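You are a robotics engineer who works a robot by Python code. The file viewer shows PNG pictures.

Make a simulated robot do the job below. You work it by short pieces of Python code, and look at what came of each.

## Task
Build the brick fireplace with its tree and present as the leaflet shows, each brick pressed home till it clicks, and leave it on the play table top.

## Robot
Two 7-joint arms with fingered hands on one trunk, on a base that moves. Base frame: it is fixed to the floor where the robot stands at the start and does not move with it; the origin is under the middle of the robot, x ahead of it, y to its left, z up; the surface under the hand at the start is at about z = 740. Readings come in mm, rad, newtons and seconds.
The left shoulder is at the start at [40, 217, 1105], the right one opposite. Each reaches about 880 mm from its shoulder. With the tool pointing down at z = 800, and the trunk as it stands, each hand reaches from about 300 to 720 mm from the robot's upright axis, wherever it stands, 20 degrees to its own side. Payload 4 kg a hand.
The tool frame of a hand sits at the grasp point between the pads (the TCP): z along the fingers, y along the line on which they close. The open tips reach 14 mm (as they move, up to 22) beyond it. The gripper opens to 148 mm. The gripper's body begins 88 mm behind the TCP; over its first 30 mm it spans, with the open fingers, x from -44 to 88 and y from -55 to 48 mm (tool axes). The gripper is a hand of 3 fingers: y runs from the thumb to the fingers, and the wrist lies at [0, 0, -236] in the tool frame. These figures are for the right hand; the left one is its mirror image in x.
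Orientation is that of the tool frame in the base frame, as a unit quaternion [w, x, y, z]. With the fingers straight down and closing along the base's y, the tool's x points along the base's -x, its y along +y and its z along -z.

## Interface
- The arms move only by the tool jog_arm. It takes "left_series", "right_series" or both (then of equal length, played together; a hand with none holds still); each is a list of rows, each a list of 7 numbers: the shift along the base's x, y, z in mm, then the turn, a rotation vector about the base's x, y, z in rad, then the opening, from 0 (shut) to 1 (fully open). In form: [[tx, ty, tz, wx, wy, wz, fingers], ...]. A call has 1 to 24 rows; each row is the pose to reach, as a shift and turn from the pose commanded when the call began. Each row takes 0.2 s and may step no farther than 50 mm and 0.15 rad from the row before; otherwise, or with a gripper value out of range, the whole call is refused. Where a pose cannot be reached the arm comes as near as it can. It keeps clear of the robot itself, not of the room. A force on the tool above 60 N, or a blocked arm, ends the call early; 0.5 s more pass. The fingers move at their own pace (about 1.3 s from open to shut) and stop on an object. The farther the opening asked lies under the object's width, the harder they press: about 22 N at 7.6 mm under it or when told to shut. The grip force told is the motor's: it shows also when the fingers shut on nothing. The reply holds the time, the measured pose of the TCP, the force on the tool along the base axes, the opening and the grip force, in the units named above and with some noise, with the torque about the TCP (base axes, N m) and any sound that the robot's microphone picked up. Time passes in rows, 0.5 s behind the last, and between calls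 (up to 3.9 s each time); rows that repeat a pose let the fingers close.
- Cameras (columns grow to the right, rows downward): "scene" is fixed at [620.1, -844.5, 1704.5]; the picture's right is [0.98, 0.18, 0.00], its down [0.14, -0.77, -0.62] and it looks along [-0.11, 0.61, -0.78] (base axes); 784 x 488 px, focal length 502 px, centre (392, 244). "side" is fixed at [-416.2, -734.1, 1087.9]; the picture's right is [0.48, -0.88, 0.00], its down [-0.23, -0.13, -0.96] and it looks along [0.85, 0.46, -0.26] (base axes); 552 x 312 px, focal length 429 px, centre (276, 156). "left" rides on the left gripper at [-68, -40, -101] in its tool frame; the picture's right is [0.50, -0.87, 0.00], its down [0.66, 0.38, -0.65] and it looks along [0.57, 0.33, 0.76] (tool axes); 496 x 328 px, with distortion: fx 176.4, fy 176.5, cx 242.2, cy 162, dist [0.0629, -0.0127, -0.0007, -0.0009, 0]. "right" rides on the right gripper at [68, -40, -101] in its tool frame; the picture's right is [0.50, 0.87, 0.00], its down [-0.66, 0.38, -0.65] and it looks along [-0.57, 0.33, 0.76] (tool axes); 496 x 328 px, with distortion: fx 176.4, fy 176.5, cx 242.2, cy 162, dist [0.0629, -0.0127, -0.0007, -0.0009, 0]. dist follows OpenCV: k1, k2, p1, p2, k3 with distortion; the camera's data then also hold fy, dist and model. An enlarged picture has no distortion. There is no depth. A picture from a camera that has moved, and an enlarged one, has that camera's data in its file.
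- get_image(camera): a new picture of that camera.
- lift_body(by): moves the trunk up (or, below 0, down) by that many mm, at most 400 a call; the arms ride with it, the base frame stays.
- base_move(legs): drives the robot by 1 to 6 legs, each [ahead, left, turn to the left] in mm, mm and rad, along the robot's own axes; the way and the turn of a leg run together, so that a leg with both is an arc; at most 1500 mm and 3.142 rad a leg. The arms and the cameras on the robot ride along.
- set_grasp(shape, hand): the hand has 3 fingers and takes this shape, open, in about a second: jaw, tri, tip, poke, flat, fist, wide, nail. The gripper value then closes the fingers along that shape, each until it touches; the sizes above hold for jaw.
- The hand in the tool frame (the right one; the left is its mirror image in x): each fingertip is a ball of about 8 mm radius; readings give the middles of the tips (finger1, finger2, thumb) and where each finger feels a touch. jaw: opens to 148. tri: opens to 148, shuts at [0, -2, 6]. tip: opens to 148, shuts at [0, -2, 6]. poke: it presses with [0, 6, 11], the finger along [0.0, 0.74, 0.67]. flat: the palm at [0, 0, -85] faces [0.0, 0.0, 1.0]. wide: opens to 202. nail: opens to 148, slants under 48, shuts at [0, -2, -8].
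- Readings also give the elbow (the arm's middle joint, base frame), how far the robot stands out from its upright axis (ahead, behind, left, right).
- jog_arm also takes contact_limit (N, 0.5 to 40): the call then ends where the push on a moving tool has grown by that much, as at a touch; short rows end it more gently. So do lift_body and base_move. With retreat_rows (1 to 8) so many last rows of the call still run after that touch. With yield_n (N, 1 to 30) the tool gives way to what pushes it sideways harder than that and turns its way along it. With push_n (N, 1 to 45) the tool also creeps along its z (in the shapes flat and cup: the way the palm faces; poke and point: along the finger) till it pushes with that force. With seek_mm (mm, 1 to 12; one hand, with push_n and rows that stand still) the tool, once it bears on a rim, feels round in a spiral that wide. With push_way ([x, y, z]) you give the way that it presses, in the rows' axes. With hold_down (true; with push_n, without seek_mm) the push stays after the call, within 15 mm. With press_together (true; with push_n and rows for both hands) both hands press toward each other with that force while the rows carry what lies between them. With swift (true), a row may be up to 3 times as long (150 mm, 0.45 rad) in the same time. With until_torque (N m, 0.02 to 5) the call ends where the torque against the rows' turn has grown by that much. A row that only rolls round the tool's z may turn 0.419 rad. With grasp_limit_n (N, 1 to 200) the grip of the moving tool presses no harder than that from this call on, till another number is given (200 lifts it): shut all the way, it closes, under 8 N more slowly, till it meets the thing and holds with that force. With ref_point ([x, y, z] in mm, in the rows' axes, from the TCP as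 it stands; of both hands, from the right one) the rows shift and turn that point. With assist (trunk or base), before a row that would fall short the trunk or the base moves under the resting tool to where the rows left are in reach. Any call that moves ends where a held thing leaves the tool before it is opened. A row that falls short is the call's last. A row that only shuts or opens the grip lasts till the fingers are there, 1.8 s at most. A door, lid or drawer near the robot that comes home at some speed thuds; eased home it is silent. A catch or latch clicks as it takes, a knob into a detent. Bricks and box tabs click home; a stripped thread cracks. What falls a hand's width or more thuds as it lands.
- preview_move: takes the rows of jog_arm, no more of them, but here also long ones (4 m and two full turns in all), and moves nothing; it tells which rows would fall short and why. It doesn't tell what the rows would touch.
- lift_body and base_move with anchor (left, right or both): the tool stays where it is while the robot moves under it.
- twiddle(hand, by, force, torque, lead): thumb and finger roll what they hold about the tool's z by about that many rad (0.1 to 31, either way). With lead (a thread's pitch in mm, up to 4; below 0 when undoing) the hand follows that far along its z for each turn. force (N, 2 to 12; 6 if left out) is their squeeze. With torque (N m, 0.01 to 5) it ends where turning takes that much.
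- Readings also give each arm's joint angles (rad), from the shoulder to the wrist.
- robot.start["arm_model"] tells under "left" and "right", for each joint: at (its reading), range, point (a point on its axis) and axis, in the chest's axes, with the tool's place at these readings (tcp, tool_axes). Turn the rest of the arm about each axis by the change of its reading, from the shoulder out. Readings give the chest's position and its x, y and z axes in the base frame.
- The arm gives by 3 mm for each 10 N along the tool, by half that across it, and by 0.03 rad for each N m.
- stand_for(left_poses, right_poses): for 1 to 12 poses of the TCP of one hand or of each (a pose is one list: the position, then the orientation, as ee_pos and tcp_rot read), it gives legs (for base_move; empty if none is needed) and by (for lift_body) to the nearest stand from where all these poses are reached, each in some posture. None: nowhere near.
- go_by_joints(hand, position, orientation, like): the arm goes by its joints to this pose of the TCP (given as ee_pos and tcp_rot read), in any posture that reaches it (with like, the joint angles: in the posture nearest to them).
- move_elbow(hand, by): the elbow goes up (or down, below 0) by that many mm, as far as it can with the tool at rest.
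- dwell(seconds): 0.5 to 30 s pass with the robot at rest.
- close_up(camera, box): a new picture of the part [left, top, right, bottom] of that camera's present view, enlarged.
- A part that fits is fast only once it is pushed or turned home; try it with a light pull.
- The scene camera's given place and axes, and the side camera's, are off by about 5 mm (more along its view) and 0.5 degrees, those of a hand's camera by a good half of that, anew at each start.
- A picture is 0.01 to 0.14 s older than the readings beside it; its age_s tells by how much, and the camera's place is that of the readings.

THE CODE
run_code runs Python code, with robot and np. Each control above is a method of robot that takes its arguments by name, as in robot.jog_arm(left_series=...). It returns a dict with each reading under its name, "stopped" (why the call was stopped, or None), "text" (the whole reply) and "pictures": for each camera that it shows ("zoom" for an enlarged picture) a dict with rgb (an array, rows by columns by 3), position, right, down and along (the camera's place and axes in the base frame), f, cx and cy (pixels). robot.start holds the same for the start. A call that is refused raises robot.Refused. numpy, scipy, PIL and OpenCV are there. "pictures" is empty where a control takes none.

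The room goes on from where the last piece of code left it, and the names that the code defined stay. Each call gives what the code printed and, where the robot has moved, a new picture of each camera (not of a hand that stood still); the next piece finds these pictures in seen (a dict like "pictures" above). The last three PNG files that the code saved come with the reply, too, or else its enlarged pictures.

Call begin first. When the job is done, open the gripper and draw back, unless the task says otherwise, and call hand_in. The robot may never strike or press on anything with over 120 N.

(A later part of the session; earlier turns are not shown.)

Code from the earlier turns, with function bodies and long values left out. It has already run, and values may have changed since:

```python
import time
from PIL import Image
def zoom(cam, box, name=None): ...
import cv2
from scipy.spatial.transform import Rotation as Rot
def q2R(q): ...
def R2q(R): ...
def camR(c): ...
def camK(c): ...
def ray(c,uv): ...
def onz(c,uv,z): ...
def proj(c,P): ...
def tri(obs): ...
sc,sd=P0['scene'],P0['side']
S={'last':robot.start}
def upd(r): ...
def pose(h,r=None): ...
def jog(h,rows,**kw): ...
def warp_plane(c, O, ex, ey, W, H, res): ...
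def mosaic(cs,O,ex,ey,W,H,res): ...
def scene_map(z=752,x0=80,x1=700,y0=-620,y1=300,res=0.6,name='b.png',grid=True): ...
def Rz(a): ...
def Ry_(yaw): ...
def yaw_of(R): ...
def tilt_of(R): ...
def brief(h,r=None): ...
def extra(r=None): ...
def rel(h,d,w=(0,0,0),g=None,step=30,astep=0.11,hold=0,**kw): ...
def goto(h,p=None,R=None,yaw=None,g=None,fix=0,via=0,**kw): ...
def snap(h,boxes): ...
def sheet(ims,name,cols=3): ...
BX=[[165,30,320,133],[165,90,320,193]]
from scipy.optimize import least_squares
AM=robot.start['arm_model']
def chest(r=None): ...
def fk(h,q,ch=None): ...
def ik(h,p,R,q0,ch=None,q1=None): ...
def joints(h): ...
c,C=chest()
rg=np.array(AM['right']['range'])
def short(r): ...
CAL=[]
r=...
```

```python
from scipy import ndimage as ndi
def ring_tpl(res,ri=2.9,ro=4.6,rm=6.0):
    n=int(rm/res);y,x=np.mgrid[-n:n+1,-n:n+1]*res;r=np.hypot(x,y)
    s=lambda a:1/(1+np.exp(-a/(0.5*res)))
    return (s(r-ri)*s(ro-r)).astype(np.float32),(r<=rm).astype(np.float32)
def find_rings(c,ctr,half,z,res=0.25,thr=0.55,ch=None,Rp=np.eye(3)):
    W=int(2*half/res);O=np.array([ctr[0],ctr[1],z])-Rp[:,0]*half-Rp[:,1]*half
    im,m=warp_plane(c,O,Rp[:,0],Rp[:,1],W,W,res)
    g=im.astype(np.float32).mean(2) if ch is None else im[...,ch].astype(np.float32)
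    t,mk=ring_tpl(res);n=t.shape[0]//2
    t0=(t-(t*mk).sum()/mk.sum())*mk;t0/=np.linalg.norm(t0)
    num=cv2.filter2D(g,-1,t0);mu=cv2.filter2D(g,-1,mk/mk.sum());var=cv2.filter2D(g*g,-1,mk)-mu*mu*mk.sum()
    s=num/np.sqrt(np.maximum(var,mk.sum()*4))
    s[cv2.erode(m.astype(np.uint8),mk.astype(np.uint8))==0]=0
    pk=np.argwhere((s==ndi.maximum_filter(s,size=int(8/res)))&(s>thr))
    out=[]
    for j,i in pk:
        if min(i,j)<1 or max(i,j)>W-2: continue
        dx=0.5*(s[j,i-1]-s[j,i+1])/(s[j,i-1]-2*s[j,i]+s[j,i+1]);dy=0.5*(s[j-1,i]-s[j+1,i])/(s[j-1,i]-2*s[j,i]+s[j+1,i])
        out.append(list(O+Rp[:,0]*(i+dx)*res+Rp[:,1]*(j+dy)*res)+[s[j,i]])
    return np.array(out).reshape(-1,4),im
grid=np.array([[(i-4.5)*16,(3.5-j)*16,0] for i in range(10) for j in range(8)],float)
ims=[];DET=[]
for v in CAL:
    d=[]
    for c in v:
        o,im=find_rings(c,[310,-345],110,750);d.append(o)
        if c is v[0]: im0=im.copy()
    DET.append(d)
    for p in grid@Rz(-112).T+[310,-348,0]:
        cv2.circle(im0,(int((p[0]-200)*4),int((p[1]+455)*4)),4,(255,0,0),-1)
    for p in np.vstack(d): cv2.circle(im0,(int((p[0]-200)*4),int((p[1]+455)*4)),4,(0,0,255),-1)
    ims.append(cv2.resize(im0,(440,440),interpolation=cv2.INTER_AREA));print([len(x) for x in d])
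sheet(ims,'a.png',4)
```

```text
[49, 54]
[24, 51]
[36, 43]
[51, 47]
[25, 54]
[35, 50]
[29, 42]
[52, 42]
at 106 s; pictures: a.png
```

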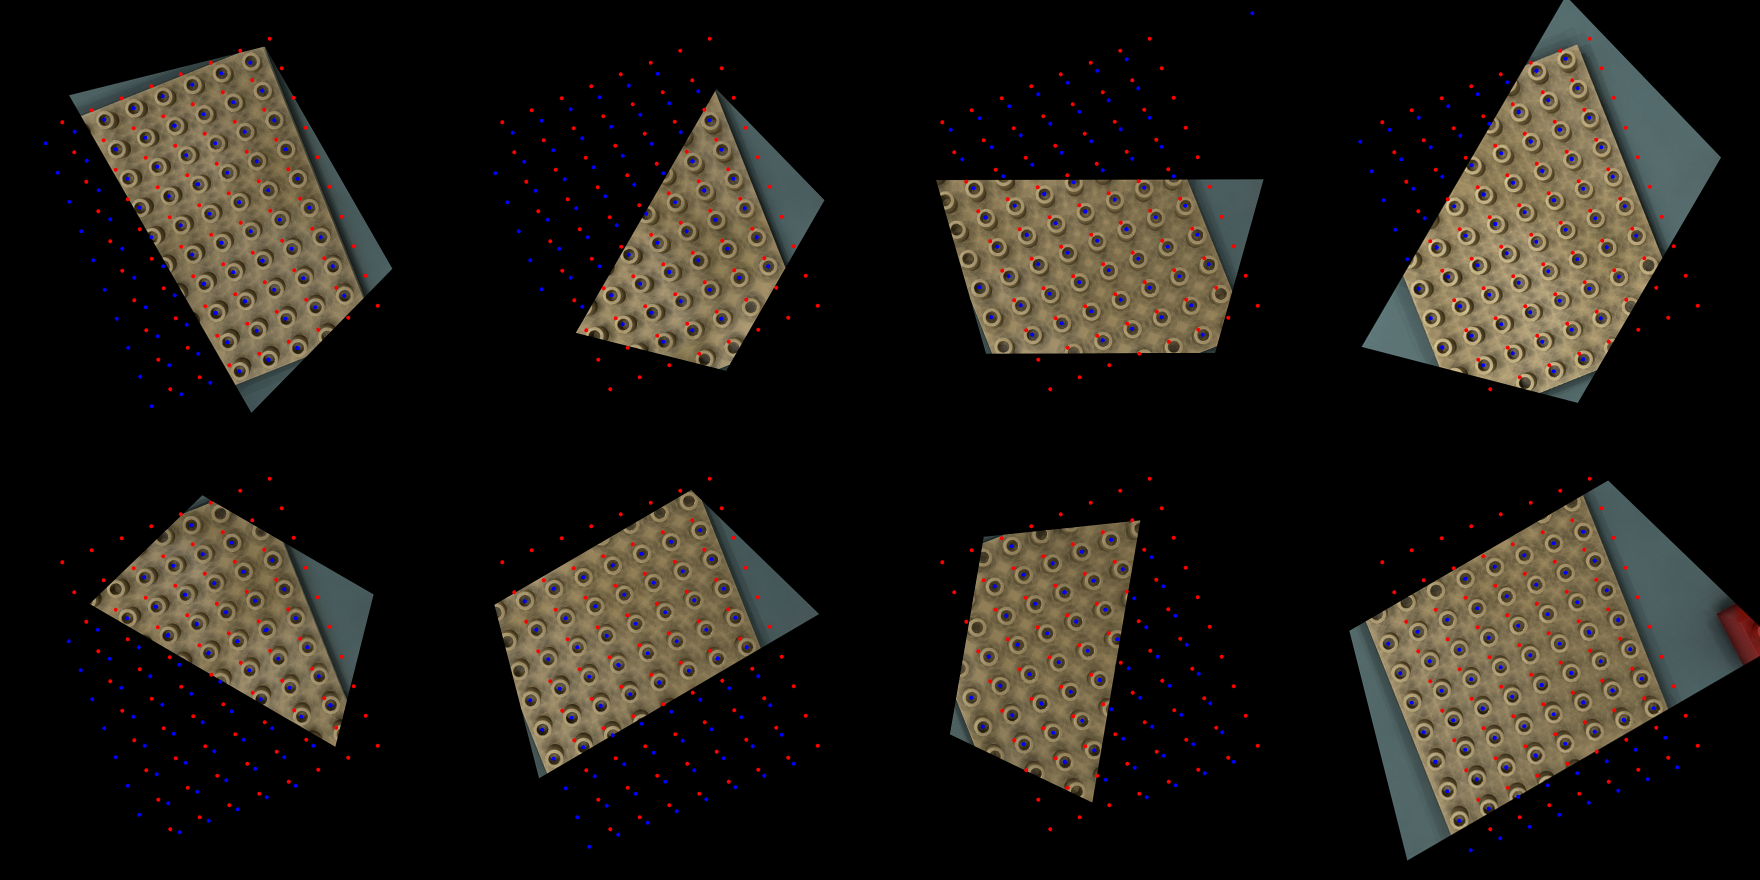

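```python
OBS=[]
gp=grid@Rz(-112).T+[301,-338,0]
for vi,(v,d) in enumerate(zip(CAL,DET)):
    for c,o in zip(v,d):
        D=np.linalg.norm(o[:,None,:2]-gp[None,:,:2],axis=2);k=D.argmin(1);ok=D.min(1)<6
        OBS.append((vi,c,k[ok],proj(c,o[ok,:3])))
NOM={'right':((CAL[0][0]['position']-CAL[0][0]['tcp'])@CAL[0][0]['Rt'],camR(CAL[0][0])@CAL[0][0]['Rt'])}
def corr(c,x):
    # x: shift (camera axes), rotvec (camera axes), focal scale
    c2=dict(c);Rc=camR(c);c2['position']=np.array(c['position'])+x[:3]@Rc
    M=Rot.from_rotvec(x[3:6]).as_matrix()@Rc;c2['right'],c2['down'],c2['along']=M
    if len(x)>6:
        c2['f']=c['f']*(1+x[6])
        if 'fy' in c: c2['fy']=c['fy']*(1+x[6])
    return c2
def res_(x,free_f=False,free_p=True):
    Rp=Rz(x[9])@Rot.from_rotvec([x[10],x[11],0]).as_matrix();P=(grid*(x[12]/16 if free_p else 1))@Rp.T+x[6:9]
    xx=np.r_[x[:6],x[13] if free_f else 0]
    return np.concatenate([(proj(corr(c,xx),P[k])-uv).ravel() for vi,c,k,uv in OBS])
x0=np.r_[np.zeros(6),301,-338,750,-112,0,0,16,0]
for ff,fp in [(False,False),(False,True),(True,True)]:
    s=least_squares(res_,x0,args=(ff,fp),loss='soft_l1',x_scale='jac');print(ff,fp,s.x,'rms',np.sqrt(np.mean(s.fun**2)))
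    if not fp: X0=s.x.copy()
# per view
for vi in range(len(CAL)):
    def f(y,ff):
        P=grid@(Rz(y[3])@Rot.from_rotvec([y[4],y[5],0]).as_matrix()).T+y[:3]
        return np.concatenate([(proj(corr(c,np.r_[X0[:6],y[6]*ff]),P[k])-uv).ravel() for v,c,k,uv in OBS if v==vi])
    s=least_squares(f,np.r_[X0[6:12],0],args=(0,),loss='soft_l1');s2=least_squares(f,np.r_[X0[6:12],0],args=(1,),loss='soft_l1')
    print(vi,s.x[:4],np.degrees(s.x[4:6]),np.sqrt(np.mean(s.fun**2)).round(3),'| f',s2.x[6].round(4),np.sqrt(np.mean(s2.fun**2)).round(3))
```

```text
False False [   9.205   19.335  -22.901   -0.006    0.067   -0.074  299.778 -337.371  776.781 -117.508   -0.       0.      16.       0.   ] rms 1.5641133956452
False True [   8.735   21.811  -30.362    0.       0.062   -0.067  299.475 -337.264  780.74  -116.999   -0.       0.001   16.393    0.   ] rms 1.5439147405471072
True True [   8.013   21.077  -29.266    0.001    0.056   -0.06   299.404 -337.351  779.913 -116.492   -0.       0.      16.401   -0.004] rms 1.5471335407164333
0 [ 301.221 -337.914  776.692 -117.505] [ 0.586 -0.106] 0.234 | f 0.0033 0.221
1 [ 299.572 -337.443  776.515 -117.481] [0.38  0.349] 0.131 | f 0.0007 0.13
2 [ 299.572 -336.974  777.715 -117.492] [-0.153  0.463] 0.154 | f 0.0026 0.146
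3 [ 299.937 -337.271  777.663 -117.473] [0.332 0.423] 0.099 | f 0.0034 0.088
4 [ 299.61  -337.673  776.264 -117.508] [ 0.412 -0.37 ] 0.211 | f -0.0003 0.211
5 [ 299.291 -337.066  777.112 -117.541] [-0.158 -0.525] 0.143 | f 0.0014 0.139
6 [ 299.875 -337.601  777.167 -117.534] [-0.495 -0.165] 0.162 | f 0.0014 0.16
7 [ 299.849 -337.043  777.998 -117.474] [-0.186 -0.464] 0.13 | f 0.0007 0.13
at 106 s; pictures: none, as the robot has not moved
```

```python
def Rt(rx,ry,yaw): return Rot.from_rotvec(np.radians([rx,ry,0])).as_matrix()@Ry_(yaw)
for P,R in [([250,-345,830],Rt(0,0,30)),([330,-290,830],Rt(0,0,30)),([300,-400,830],Rt(0,0,90)),([300,-338,830],Rt(20,0,90)),([300,-338,830],Rt(-20,0,90)),([300,-338,830],Rt(0,-20,90)),([300,-338,830],Rt(0,12,120)),([300,-338,830],Rt(0,0,120))]:
    r=goto('right',P,R=R,g=1.0);brief('right');joints('right');extra()
    if r['stopped'] or short(r): break
    CAL.append(snap('right',BX))
OBS=[]
gp=grid@Rz(-112).T+[301,-338,0]
for vi,v in enumerate(CAL):
    for c in v:
        o,_=find_rings(c,[301,-338],110,750)
        if len(o)==0: continue
        D=np.linalg.norm(o[:,None,:2]-gp[None,:,:2],axis=2);k=D.argmin(1);ok=D.min(1)<6
        if ok.sum(): OBS.append((vi,c,k[ok],proj(c,o[ok,:3])))
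PV=[]
for vi in range(len(CAL)):
    def f(y):
        P=grid@(Rz(y[3])@Rot.from_rotvec([y[4],y[5],0]).as_matrix()).T+y[:3]
        return np.concatenate([(proj(c,P[k])-uv).ravel() for v,c,k,uv in OBS if v==vi])
    s=least_squares(f,[301,-338,750,-112,0,0],loss='soft_l1');y=s.x
    PV.append((y[:3],Rz(y[3])@Rot.from_rotvec([y[4],y[5],0]).as_matrix()))
    print(vi,len(s.fun)//2,y[:4],np.degrees(y[4:6]),np.sqrt(np.mean(s.fun**2)).round(3))
Image.fromarray(CAL[-1][0]['rgb']).save('a.png')
```

```text
right p=[ 251.5 -345.1  830.6] yaw=30.49 tilt=0.26 F=[0.5, 0.0, 0.5] T=[-0.03, 0.01, 0.01] w=146.9 gf=0.0 stop=None
  q [0.485, 1.285, -0.915, 2.274, -2.574, 1.712, 1.443] elbow [46.0, -544.6, 1125.0] chest [-48.9, 12.6, 1224.9]
right p=[ 330.7 -291.2  830.3] yaw=29.91 tilt=0.46 F=[0.6, -0.7, -0.3] T=[0.01, 0.0, -0.02] w=146.9 gf=0.0 stop=None
  q [0.73, 1.009, -1.012, 2.086, -2.684, 1.96, 1.351] elbow [125.8, -497.1, 1074.4] chest [-47.5, 14.0, 1225.4]
right p=[ 296.6 -398.9  828.1] yaw=90.00 tilt=0.36 F=[-0.4, 0.3, -0.7] T=[-0.03, 0.0, 0.01] w=146.9 gf=0.0 stop=None
  q [0.73, 1.318, -1.115, 2.026, -2.382, 1.578, 0.237] elbow [56.6, -551.6, 1144.4] chest [-48.8, 12.4, 1225.3]
right p=[ 301.4 -337.3  832. ] yaw=89.75 tilt=20.03 F=[-0.3, -0.2, 0.1] T=[-0.03, -0.03, 0.0] w=146.9 gf=0.0 stop=None
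  q [0.611, 1.312, -0.998, 1.96, -1.984, 1.316, 0.152] elbow [50.8, -548.0, 1137.2] chest [-48.6, 12.4, 1225.3]
right p=[ 298.2 -338.   828.3] yaw=90.33 tilt=20.20 F=[-0.6, -1.1, -0.3] T=[-0.02, 0.0, -0.04] w=146.9 gf=0.1 stop=None
  q [1.063, 1.025, -1.567, 2.183, -2.901, 2.103, 0.485] elbow [157.6, -498.3, 1125.1] chest [-46.4, 12.9, 1228.7]
right p=[ 301.8 -338.4  831.5] yaw=89.92 tilt=19.71 F=[0.4, -0.5, -0.2] T=[-0.01, -0.02, 0.04] w=146.9 gf=0.1 stop=None
  q [0.813, 1.351, -1.417, 2.337, -2.829, 1.311, 0.822] elbow [50.4, -550.4, 1152.2] chest [-48.3, 12.2, 1225.0]
right p=[ 299.1 -337.3  829.4] yaw=120.07 tilt=11.83 F=[-0.4, 0.1, 0.2] T=[0.02, 0.02, 0.03] w=146.9 gf=0.0 stop=None
  q [1.136, 1.134, -1.539, 1.963, -2.272, 1.723, -0.213] elbow [134.4, -516.8, 1149.3] chest [-48.1, 11.9, 1225.2]
right p=[ 299.  -338.1  827.7] yaw=120.00 tilt=0.23 F=[-0.1, -0.7, 0.8] T=[-0.02, 0.01, 0.0] w=146.9 gf=0.0 stop=None
  q [1.051, 1.229, -1.501, 2.135, -2.424, 1.55, -0.026] elbow [102.1, -535.6, 1152.9] chest [-47.7, 12.6, 1226.1]
0 103 [ 299.347 -337.215  747.212 -111.775] [ 0.248 -0.24 ] 0.234
1 75 [ 296.948 -338.57   746.978 -111.75 ] [ 0.32  -0.005] 0.131
2 78 [ 298.1   -339.815  748.124 -111.76 ] [0.115 0.248] 0.154
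3 98 [ 297.146 -338.915  748.126 -111.744] [0.269 0.053] 0.099
4 79 [ 298.786 -336.67   746.822 -111.775] [ 0.101 -0.284] 0.211
5 85 [ 299.884 -337.067  747.616 -111.813] [-0.314 -0.159] 0.143
6 71 [ 300.771 -339.06   747.61  -111.804] [-0.312  0.163] 0.162
7 94 [ 300.817 -336.454  748.515 -111.742] [-0.269 -0.137] 0.13
8 86 [ 300.985 -337.389  747.54  -111.795] [-0.239 -0.119] 0.182
9 60 [ 300.947 -337.11   748.366 -111.754] [-0.329 -0.104] 0.085
10 89 [ 298.492 -336.275  747.112 -111.871] [ 0.173 -0.284] 0.116
11 80 [ 298.85  -334.781  747.786 -111.719] [ 0.177 -0.271] 0.137
12 92 [ 299.564 -337.32   747.182 -111.806] [ 0.017 -0.345] 0.186
13 85 [ 299.538 -336.317  746.568 -111.792] [ 0.068 -0.444] 0.091
14 92 [ 296.381 -336.638  747.659 -111.656] [ 0.311 -0.335] 0.259
15 95 [ 297.4   -337.922  747.021 -111.761] [ 0.287 -0.285] 0.27
at 123 s; pictures: scene, right, side, a.png
```

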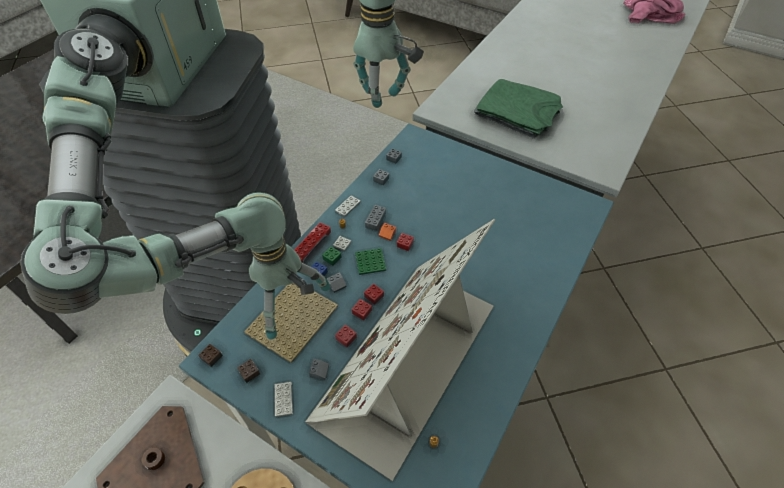

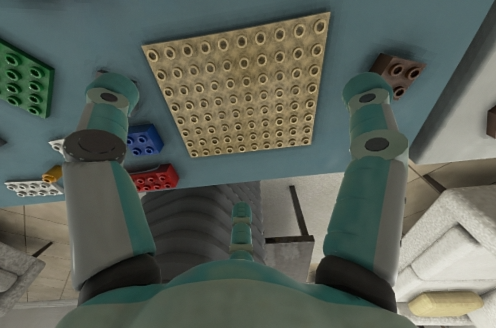

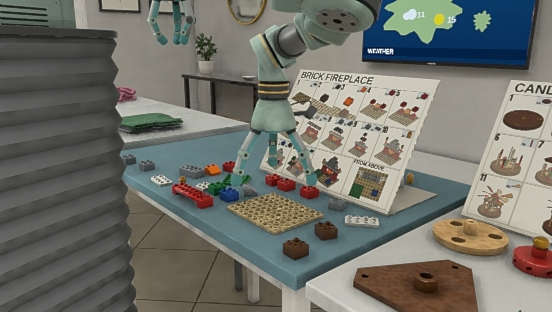

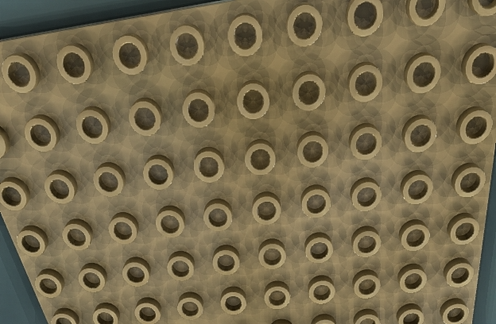

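```python
def f(x,pr=True):
    e=[];Rp=Rz(x[9])
    for v,(p,R) in zip(CAL,PV):
        c=v[0];c2=corr(c,x[:6])
        p2=c2['position']+((p-c['position'])@camR(c).T)@camR(c2);R2=camR(c2).T@camR(c)@R
        e.append(np.r_[(p2-x[6:9])/0.6,np.degrees(Rot.from_matrix(R2@Rp.T).as_rotvec())/0.07])
    if not pr: return np.array(e)*[.6,.6,.6,.07,.07,.07]
    return np.r_[np.concatenate(e),x[:3]/3,np.degrees(x[3:6])/0.3]
s=least_squares(f,np.r_[np.zeros(6),299,-337,747,-112]);print(s.x,np.degrees(s.x[3:6]));print(f(s.x,False))
XC={'right':s.x[:6].copy(),'left':np.zeros(6)}
PLATE0=s.x[6:10].copy()
```

```text
[   1.588   -0.02    -3.796    0.004    0.005    0.001  299.107 -338.285  750.683 -111.92 ] [0.235 0.275 0.034]
[[ 1.453 -0.318 -0.228  0.001 -0.052 -0.009]
 [-0.081  0.009 -0.441 -0.042  0.023  0.015]
 [-0.265  0.324  0.655 -0.046  0.032  0.006]
 [-0.23  -0.228  0.719  0.03   0.049  0.021]
 [-0.028 -0.433 -0.668  0.017 -0.069 -0.011]
 [-0.719  0.033  0.092  0.056  0.033 -0.047]
 [-0.324 -0.297  0.053  0.08  -0.041 -0.038]
 [ 0.459  0.694  0.966  0.061 -0.015  0.022]
 [ 0.482 -0.443  0.327  0.07  -0.05  -0.029]
 [ 0.285  0.081  0.64   0.114  0.027  0.014]
 [-0.111  0.158 -0.048 -0.011 -0.137 -0.109]
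 [-0.021  0.733 -0.678 -0.    -0.09   0.027]
 [ 0.857  0.374  0.282 -0.007 -0.015 -0.003]
 [-0.337  0.186 -1.045 -0.086  0.02   0.09 ]
 [-0.905  0.193 -0.158 -0.148 -0.076  0.048]
 [-0.517 -1.066 -0.468 -0.055 -0.071  0.005]]
at 123 s; pictures: none, as the robot has not moved
```

```python
def cc(c): 
    return corr(c,XC[c['hand']]) if 'hand' in c else c
def look(h,P,zm=(3,),dw=True):
    if dw: upd(robot.dwell(seconds=0.5))
    p,R=pose(h)
    c0=dict(robot.get_image(camera=h)['pictures'][h]);c0['hand']=h
    P=np.array(P,float).reshape(-1,3);out=[]
    for Pi in P:
        u,v=proj(cc(c0),Pi)[0]
        for k in zm:
            w,hh=496/k,328/k
            l=float(np.clip(u-w/2,0,496-w));t=float(np.clip(v-hh/2,0,328-hh))
            z=dict(zoom(h,[l,t,l+w,t+hh]));z['hand']=h;z=cc(z);z['tcp']=p;z['Rt']=R;z['cam']=z.pop('hand');out.append(z)
    return out
r=goto('right',[255,-470,830],yaw=100,g=0.6);brief('right');joints('right');extra()
r=goto('right',[255,-470,800],yaw=100,g=0.6);brief('right')
V1=look('right',[255,-470,752],(3,6))
r=goto('right',[255,-470,800],yaw=160,g=0.6);brief('right')
V2=look('right',[255,-470,752],(3,6))
sheet([cv2.resize(c['rgb'],None,fx=1.5,fy=1.5,interpolation=cv2.INTER_CUBIC) for c in V1+V2],'a.png',2)
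```

```text
right p=[ 254.  -466.9  827.5] yaw=100.14 tilt=0.26 F=[0.3, -0.1, -0.6] T=[0.02, -0.01, 0.02] w=84.5 gf=0.0 stop=None
  q [0.923, 1.525, -1.449, 1.998, -2.201, 1.288, 0.002] elbow [9.9, -562.1, 1197.2] chest [-48.7, 11.6, 1226.4]
right p=[ 254.3 -471.   799.8] yaw=100.14 tilt=0.11 F=[-0.3, -0.4, 0.0] T=[-0.04, 0.0, 0.01] w=89.5 gf=0.0 stop=None
right p=[ 257.7 -471.3  802.4] yaw=159.85 tilt=0.11 F=[0.6, 0.6, -0.4] T=[-0.02, 0.01, 0.01] w=89.5 gf=0.1 stop=None
at 129 s; pictures: scene, right, side, a.png
```

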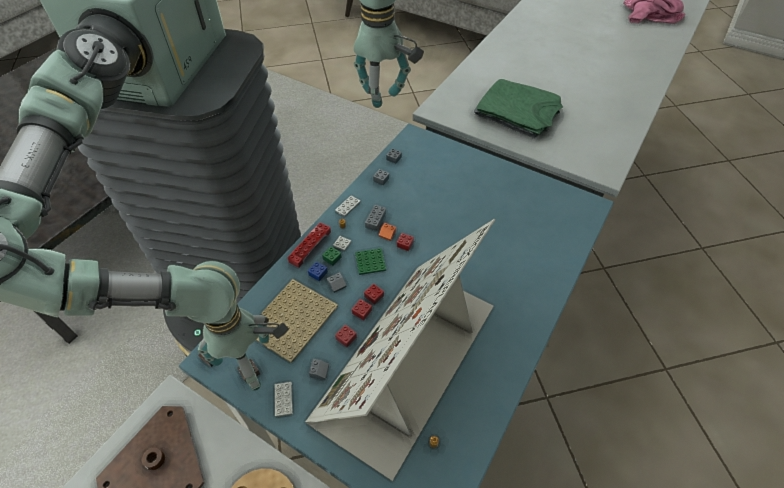

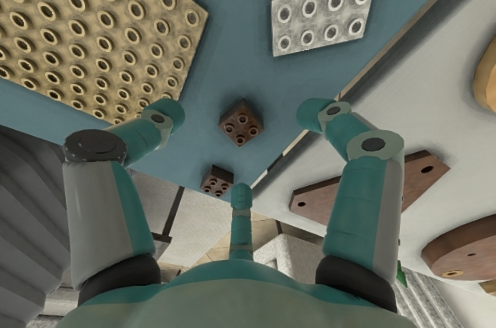

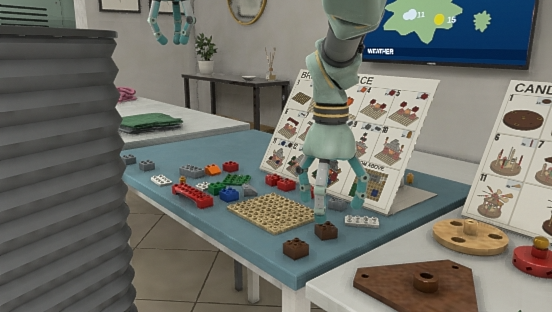

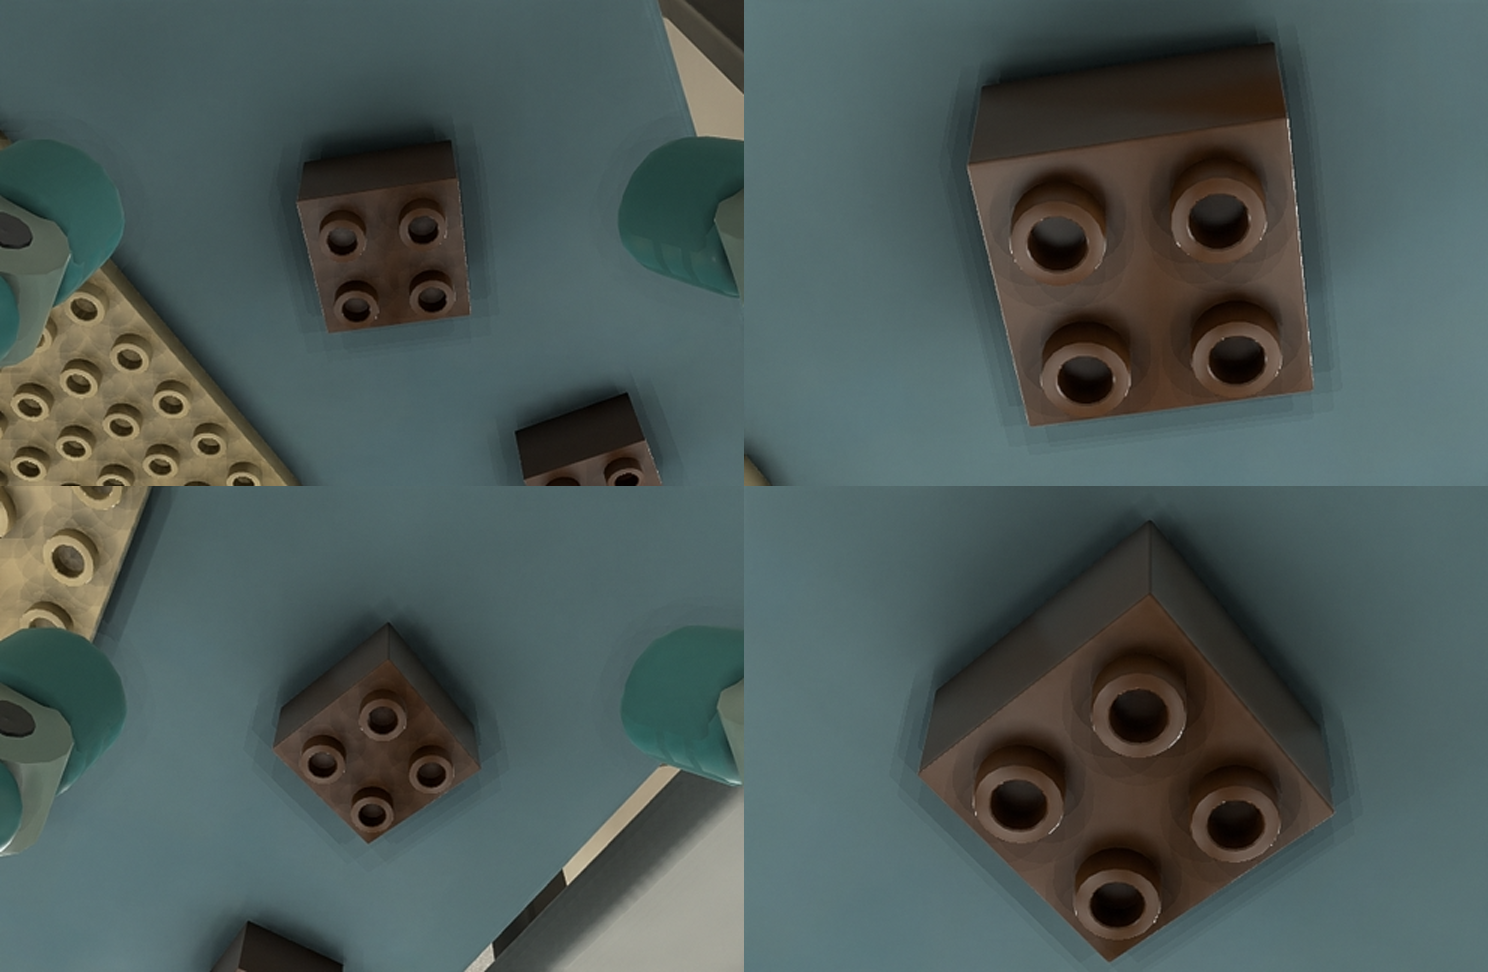

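```python
DIM=dict(gap=0.1,H=19.2,hp=6.4,sh=4.2,ro=4.7,ri=3.0,lip=6.4)
def make(kind,nx=2,ny=2,h=None,d=None):
    d=d or DIM;h=h or d['H'];a=8*nx-d['gap'];b=8*ny-d['gap']
    studs=[((i-(nx-1)/2)*16,(j-(ny-1)/2)*16) for i in range(nx) for j in range(ny)]
    if kind=='slope':  # low end at -y
        prof=[(-b,0),(b,0),(b,h),(0,h),(-b,d['lip'])];studs=[s for s in studs if s[1]>0]
    else: prof=[(-b,0),(b,0),(b,h),(-b,h)]
    n=len(prof);V=np.array([[-a,y,z] for y,z in prof]+[[a,y,z] for y,z in prof],float)
    N=[]
    for i in range(n):
        e=np.array(prof[(i+1)%n])-prof[i];N.append(np.array([0,e[1],-e[0]])/np.linalg.norm(e))
    E=[]
    for i in range(n):
        j=(i+1)%n
        E+=[(V[i],V[j],N[i],np.array([-1.,0,0])),(V[n+i],V[n+j],N[i],np.array([1.,0,0])),(V[i],V[n+i],N[i],N[i-1])]
    P=[];T=[];N1=[];N2=[];K=[]
    if kind!='round':
      for p,q,n1,n2 in E:
        L=np.linalg.norm(q-p);m=max(2,int(L/1.5))
        if kind=='arch' and abs(p[2])+abs(q[2])==0 and L>100: 
            ss=[s for s in (np.arange(m)+.5)/m if abs(s-.5)*L>L/2-15]
        else: ss=(np.arange(m)+.5)/m
        for s in ss: P.append(p+(q-p)*s);T.append((q-p)/L);N1.append(n1);N2.append(n2);K.append(0)
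    else:
        for z in (0,h):
            for t in np.arange(36)*np.pi/18:
                u=np.array([np.cos(t),np.sin(t),0]);P.append(u*d.get('rr',7.8)+[0,0,z]);T.append([-u[1],u[0],0]);N1.append(u);N2.append([0,0,1 if z else -1]);K.append(0)
    up=np.array([0,0,1.])
    for sx,sy in studs:
        for k,rr in ((1,d['ro']),(2,d['ri'])):
            for t in np.arange(16)*np.pi/8:
                P.append([sx+rr*np.cos(t),sy+rr*np.sin(t),h+d['sh']]);T.append([-np.sin(t),np.cos(t),0]);N1.append(up);N2.append(up);K.append(k)
    return dict(P=np.array(P),T=np.array(T),N1=np.array(N1),N2=np.array(N2),K=np.array(K),studs=np.array(studs),h=h,a=a,b=b,d=d,kind=kind,nx=nx,ny=ny)
def visible(m,p,R,c,occ=()):
    C=(np.array(c['position'])-p)@R;D=C-m['P'];D=D/np.linalg.norm(D,axis=1,keepdims=True)
    v=((D*m['N1']).sum(1)>0.05)|((D*m['N2']).sum(1)>0.05)
    e=np.where(v&(m['K']==0))[0]
    for zz in (m['h']+m['d']['sh'],m['h']+m['d']['sh']/2,m['h']+.3):
        t=(zz-m['P'][e,2])/D[e,2];Q=m['P'][e,:2]+D[e,:2]*t[:,None]
        dd=np.linalg.norm(Q[:,None]-m['studs'][None],axis=2).min(1);v[e[(dd<m['d']['ro']+.5)&(t>0)]]=False
    W=m['P']@R.T+p;Cw=np.array(c['position']);Dw=Cw-W;L=np.linalg.norm(Dw,axis=1);Dw/=L[:,None]
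    for o in occ:
        if len(o)==2:  # sphere
            t=np.clip(((o[0]-W)*Dw).sum(1),0,L);v&=np.linalg.norm(W+Dw*t[:,None]-o[0],axis=1)>o[1]
        else:  # box: p,R,lo,hi
            A=(W-o[0])@o[1];B=Dw@o[1];B=np.where(np.abs(B)<1e-9,1e-9,B)
            t1=(o[2]-A)/B;t2=(o[3]-A)/B;tn=np.minimum(t1,t2).max(1);tf=np.maximum(t1,t2).min(1)
            v&=~((tf>np.maximum(tn,0.6))&(tn<L))
    uv=proj(c,W);hh,ww=c['rgb'].shape[:2]
    v&=(uv[:,0]>3)&(uv[:,0]<ww-4)&(uv[:,1]>3)&(uv[:,1]<hh-4)&((-Dw)@np.array(c['along'])>0.1)
    return v
def prep(c,sig=0.8):
    k='_g%.1f'%sig
    if k not in c: c[k]=cv2.GaussianBlur(np.sqrt(c['rgb'].astype(np.float32)+8)*16,(0,0),sig)
    return c[k]
def samp(img,uv):
    sh=uv.shape[:-1];uv=uv.reshape(-1,2)
    return np.stack([ndi.map_coordinates(img[...,k],[uv[:,1],uv[:,0]],order=1,mode='nearest') for k in range(3)],-1).reshape(*sh,3)
def edge_geo(m,p,R,c,v):
    W=m['P'][v]@R.T+p;uv=proj(c,W);t=proj(c,W+0.1*m['T'][v]@R.T)-uv;t/=np.linalg.norm(t,axis=1,keepdims=True)+1e-9
    sc=c['f']/((W-np.array(c['position']))@np.array(c['along']))
    return uv,np.c_[-t[:,1],t[:,0]],t,sc
def score(m,p,R,c,v,w=0.5):
    uv,n,t,sc=edge_geo(m,p,R,c,v);img=prep(c,max(0.8,round(float(np.median(sc))*w*0.8,1)))
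    d=n*(sc*w)[:,None];g=np.linalg.norm(samp(img,uv+d)-samp(img,uv-d),axis=1)
    return np.minimum(g,45).mean()
def coarse(m,p,R,cs,rad=6,arad=8,occ=(),zs=(0,)):
    vs=[visible(m,p,R,c,occ) for c in cs]
    for v in vs: v[np.where(v)[0][np.arange(v.sum())%max(1,v.sum()//130)!=0]]=False
    best=(-1,p,R)
    for st,ast,rr,ar,w in ((1.5,4,rad,arad,1.1),(0.5,1.3,1,2.7,0.5)):
        p0,R0=best[1:];best=(-1,p0,R0)
        for a in np.arange(-int(ar/ast),int(ar/ast)+1)*ast:
            Ra=R0@Rz(a)
            for dz in (zs if st>1 else (0,)):
              for dx in np.arange(-int(rr/st),int(rr/st)+1)*st:
                for dy in np.arange(-int(rr/st),int(rr/st)+1)*st:
                    pp=p0+[dx,dy,dz];s=sum(score(m,pp,Ra,c,v,w) for c,v in zip(cs,vs) if v.sum()>5)
                    if s>best[0]: best=(s,pp,Ra)
    return best[1],best[2]
def find_edges(m,p,R,c,rng,occ):
    v=visible(m,p,R,c,occ)
    if v.sum()<5: return None
    uv,n,t,sc=edge_geo(m,p,R,c,v);img=prep(c)
    L=int(np.ceil(max(2,rng*np.median(sc))*2))+2;s=np.arange(-L,L+1)*0.5
    Q=uv[:,None]+n[:,None]*s[None,:,None];I=(samp(img,Q)*2+samp(img,Q+t[:,None])+samp(img,Q-t[:,None]))/4
    g=np.linalg.norm(I[:,2:]-I[:,:-2],axis=2);s=s[1:-1]
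    pk=np.zeros_like(g,bool);pk[:,1:-1]=(g[:,1:-1]>=g[:,:-2])&(g[:,1:-1]>g[:,2:])
    gw=np.minimum(g,25)*pk*np.exp(-0.5*(s/(0.6*s[-1]))**2);k=np.clip(gw.argmax(1),1,len(s)-2);i=np.arange(len(k))
    a,b,c_=g[i,k-1],g[i,k],g[i,k+1];off=s[k]+0.25*(a-c_)/np.minimum(a-2*b+c_,-1e-6)
    ok=pk[i,k]&(b>2.0)
    return np.where(v)[0][ok],(uv+n*off[:,None])[ok],n[ok],sc[ok],np.minimum(b[ok]/8,1),v.sum()
def fit(m,p,R,cs,dof=6,occ=(),rngs=(1.2,0.9,0.6,0.45,0.45),prior=None):
    p=np.array(p,float)
    idx={6:[0,1,2,3,4,5],4:[0,1,2,5],3:[0,1,5],2:[0,1],5:[0,1,2,3,4],'t':[0,1,2]}[dof]
    for rng in rngs:
        Ed=[(c,e) for c in cs for e in [find_edges(m,p,R,c,rng,occ)] if e is not None]
        def ap(y):
            x=np.zeros(6);x[idx]=y;return p+x[:3],Rot.from_rotvec(x[3:]/30).as_matrix()@R
        def f(y,raw=False):
            pp,RR=ap(y)
            return np.concatenate([((proj(c,m['P'][e[0]]@RR.T+pp)-e[1])*e[2]).sum(1)/e[3]*(1 if raw else e[4]) for c,e in Ed])
        s=least_squares(f,np.zeros(len(idx)),loss='cauchy',f_scale=max(0.1,rng/5));e=f(s.x,True);p,R=ap(s.x)
    return p,R,dict(inl=round(float((np.abs(e)<0.25).sum()/sum(x[1][5] for x in Ed)),2),mad=round(float(np.median(np.abs(e))),3),n=len(e))
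def overlay(c,items,fx=1.5,occ=()):
    im=cv2.resize(c['rgb'],None,fx=fx,fy=fx,interpolation=cv2.INTER_CUBIC)
    for it in items:
        m,p,R=it[:3];col=it[3] if len(it)>3 else (255,255,0)
        v=visible(m,p,R,c,occ)
        if v.sum():
            for u in (proj(c,m['P'][v]@R.T+p)+.5)*fx-.5: cv2.circle(im,(int(round(u[0]*16)),int(round(u[1]*16))),14,col,-1,cv2.LINE_AA,4)
    return im
def ypr(R): return np.array([np.degrees(np.arctan2(R[1,0]-R[0,1],R[0,0]+R[1,1])),np.degrees(R[0,2]),np.degrees(R[1,2])])
B22=make('box');ims=[]
t=time.time()
for V in (V1,V2):
    p,R=coarse(B22,np.array([255,-470,740.]),Rz(45),V[1:],rad=9,arad=12)
    p,R,info=fit(B22,p,R,V[1:],dof=4);print(p,ypr(R),info,time.time()-t)
    p,R,info=fit(B22,p,R,V[1:],dof=6);print(p,ypr(R),info)
    ims.append(overlay(V[1],[(B22,p,R)],2))
sheet(ims,'a.png',2)
```

```text
[ 251.041 -470.676  738.153] [48.924  0.     0.   ] {'inl': 0.97, 'mad': 0.085, 'n': 254} 0.9367170333862305
[ 251.071 -470.665  738.202] [48.9   -0.037 -0.101] {'inl': 0.97, 'mad': 0.09, 'n': 254}
[ 250.262 -472.14   738.134] [48.809  0.     0.   ] {'inl': 0.96, 'mad': 0.089, 'n': 290} 1.7271814346313477
[ 250.366 -472.154  738.213] [48.847 -0.178  0.042] {'inl': 0.96, 'mad': 0.09, 'n': 290}
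at 129 s; pictures: a.png
```

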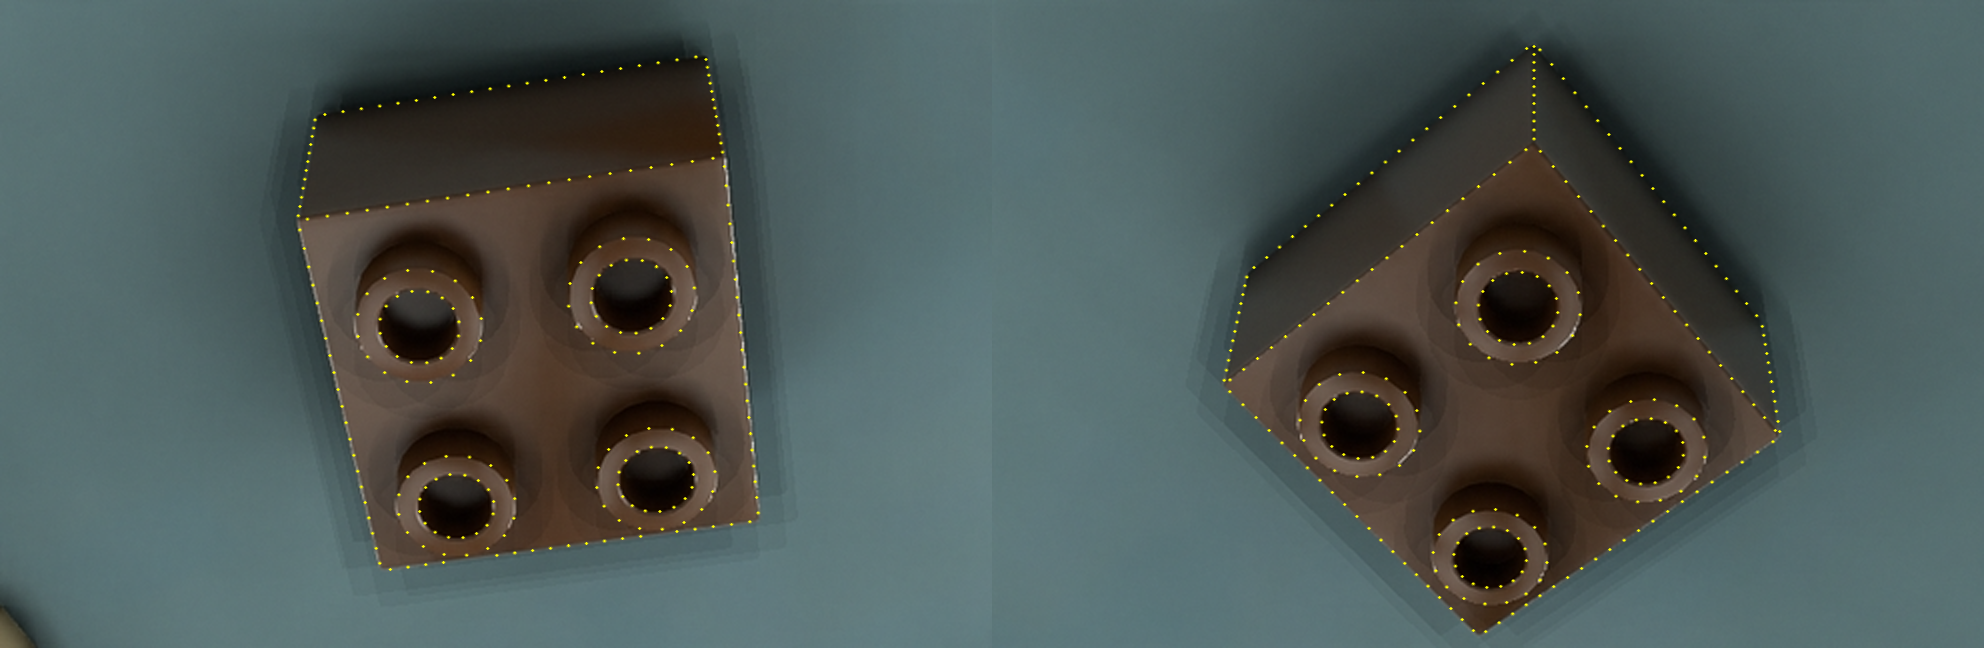

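```python
def fit_dims(kind,nx,ny,hk,sets,keys):
    d=dict(DIM)
    for it in range(3):
        m=make(kind,nx,ny,d[hk],d);Es=[]
        for s in sets:
            s[0],s[1],_=fit(m,s[0],s[1],s[2],dof=4)
            Es.append([(c,e) for c in s[2] for e in [find_edges(m,s[0],s[1],c,0.6,())] if e is not None])
        Pb=m['P'];J=[]
        for k in keys:
            d2=dict(d);d2[k]+=1e-3;J.append((make(kind,nx,ny,d2[hk],d2)['P']-Pb)/1e-3)
        def f(x):
            P=Pb+sum(j*v for j,v in zip(J,x));out=[]
            for i,(s,E) in enumerate(zip(sets,Es)):
                y=x[len(keys)+4*i:][:4];pp=s[0]+y[:3];RR=Rz(y[3])@s[1]
                out+=[((proj(c,P[e[0]]@RR.T+pp)-e[1])*e[2]).sum(1)/e[3]*e[4] for c,e in E]
            return np.concatenate(out)
        so=least_squares(f,np.zeros(len(keys)+4*len(sets)),loss='cauchy',f_scale=0.1)
        for k,v in zip(keys,so.x): d[k]+=v
        for i,s in enumerate(sets): y=so.x[len(keys)+4*i:][:4];s[0]=s[0]+y[:3];s[1]=Rz(y[3])@s[1]
    print({k:round(d[k],2) for k in keys},np.median(np.abs(so.fun)),[s[0] for s in sets]);return d
fit_dims('box',2,2,'H',[[np.array([251.0,-470.7,738.2]),Rz(48.9),V1],[np.array([250.3,-472.1,738.2]),Rz(48.8),V2]],['gap','H','sh','ro','ri'])
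sets=[]
for i in (1,4,6,15):
    cs=[cc(c) for c in CAL[i]]
    for c in cs: c.pop('hand')
    sets.append([PLATE0[:3]-[0,0,10.6],Rz(PLATE0[3]),cs])
fit_dims('box',10,8,'hp',sets,['gap','hp','sh','ro','ri'])
```

```text
{'gap': np.float64(0.34), 'H': np.float64(19.69), 'sh': np.float64(4.2), 'ro': np.float64(4.61), 'ri': np.float64(2.96)} 0.060914999305218265 [array([ 251.769, -471.519,  739.443]), array([ 251.237, -471.955,  739.236])]
{'gap': np.float64(0.2), 'hp': np.float64(5.53), 'sh': np.float64(4.11), 'ro': np.float64(4.61), 'ri': np.float64(2.95)} 0.03871458362784963 [array([ 299.128, -338.286,  740.575]), array([ 299.141, -338.743,  740.268]), array([ 298.832, -338.597,  741.032]), array([ 298.635, -339.389,  740.369])]
at 129 s; pictures: none, as the robot has not moved
```

```python
DIM.update(gap=0.28,H=19.2,sh=4.2,ro=4.62,ri=2.96)
B22=make('box');PL=make('box',10,8,6.4)
def tips(h,r=None):
    r=r or S['last'];p,R=pose(h,r);return np.array(r[h+'_fingertips'])@R.T+p
def finger_occ(h):
    p,R=pose(h);out=[]
    for t in np.array(S['last'][h+'_fingertips']):
        u=np.array([t[0],t[1],0]);u/=np.linalg.norm(u)
        for dr,dz,rad in ((0,0,9.5),(5,-3,10.5),(11,-7,10.5),(17,-14,11),(22,-25,11),(27,-38,12)):
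            out.append((p+R@(t+u*dr+[0,0,dz]),rad))
    return out
def settle(h,p,R,tol=0.35,atol=0.25,n=4,**kw):
    for i in range(n):
        p0,R0=pose(h);w=Rot.from_matrix(R@R0.T).as_rotvec()
        if np.linalg.norm(p-p0)<tol and np.degrees(np.linalg.norm(w))<atol: break
        r=rel(h,p-p0,w,hold=1,**kw)
        if r['stopped']: break
    return S['last']
def measure(h,m,p,R,zm=(5,),dof=4,rad=0,arad=0,occ=(),pts=None,zs=(0,)):
    cs=look(h,pts if pts is not None else p+R@[0,0,m['h']*0.7],zm);oc=finger_occ(h)+list(occ)
    if rad: p,R=coarse(m,p,R,cs,rad,arad,oc,zs)
    p,R,info=fit(m,p,R,cs,dof,oc)
    S['ov']=[overlay(c,[(m,p,R)],1.5,oc) for c in cs];S['cs']=cs
    return p,R,info
h='right'
bp,bR=np.array([251.5,-471.7,739.5]),Rz(48.8)
r=goto(h,[251.5,-471.7,790],yaw=108.8,g=0.38);settle(h,np.array([251.5,-471.7,790]),Ry_(108.8));brief(h)
bp,bR,info=measure(h,B22,bp,bR,rad=3,arad=4);print(bp,ypr(bR),info);ov=S['ov']
tp=np.r_[bp[:2],761];tR=Ry_(ypr(bR)[0]+60)
r=goto(h,tp,R=tR,step=10,contact_limit=5);brief(h);settle(h,tp,tR);brief(h);print(S['last']['right_fingertips'])
bp,bR,info=measure(h,B22,bp,bR,zm=(3,4.5),rad=3,arad=4);print(bp,ypr(bR),info);ov+=S['ov']
p,R=pose(h);print('in tool',(bp-p)@R)
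ov.append(zoom('side',[280,180,372,260])['rgb'])
sheet(ov,'a.png',2)
```

```text
right p=[ 253.2 -471.6  789.4] yaw=108.71 tilt=0.16 F=[0.4, 0.1, 1.0] T=[0.02, 0.0, 0.05] w=56.5 gf=0.1 stop=None
[ 252.289 -471.465  739.958] [48.792  0.     0.   ] {'inl': 0.94, 'mad': 0.047, 'n': 245}
right p=[ 251.5 -471.1  760.6] yaw=109.22 tilt=0.26 F=[-0.6, 0.1, -0.8] T=[-0.02, 0.0, 0.02] w=56.5 gf=0.0 stop=None
right p=[ 252.3 -471.5  760.9] yaw=108.80 tilt=0.11 F=[0.3, 0.2, 0.2] T=[0.02, 0.05, -0.01] w=56.5 gf=0.0 stop=None
[[31.7, 18.9, 6.1], [-31.0, 17.7, 6.3], [-0.8, -35.6, 6.0]]
[ 252.007 -472.294  739.17 ] [48.917  0.     0.   ] {'inl': 0.97, 'mad': 0.051, 'n': 484}
in tool [ 0.503  0.877 21.733]
at 136 s; pictures: scene, right, side, a.png
```

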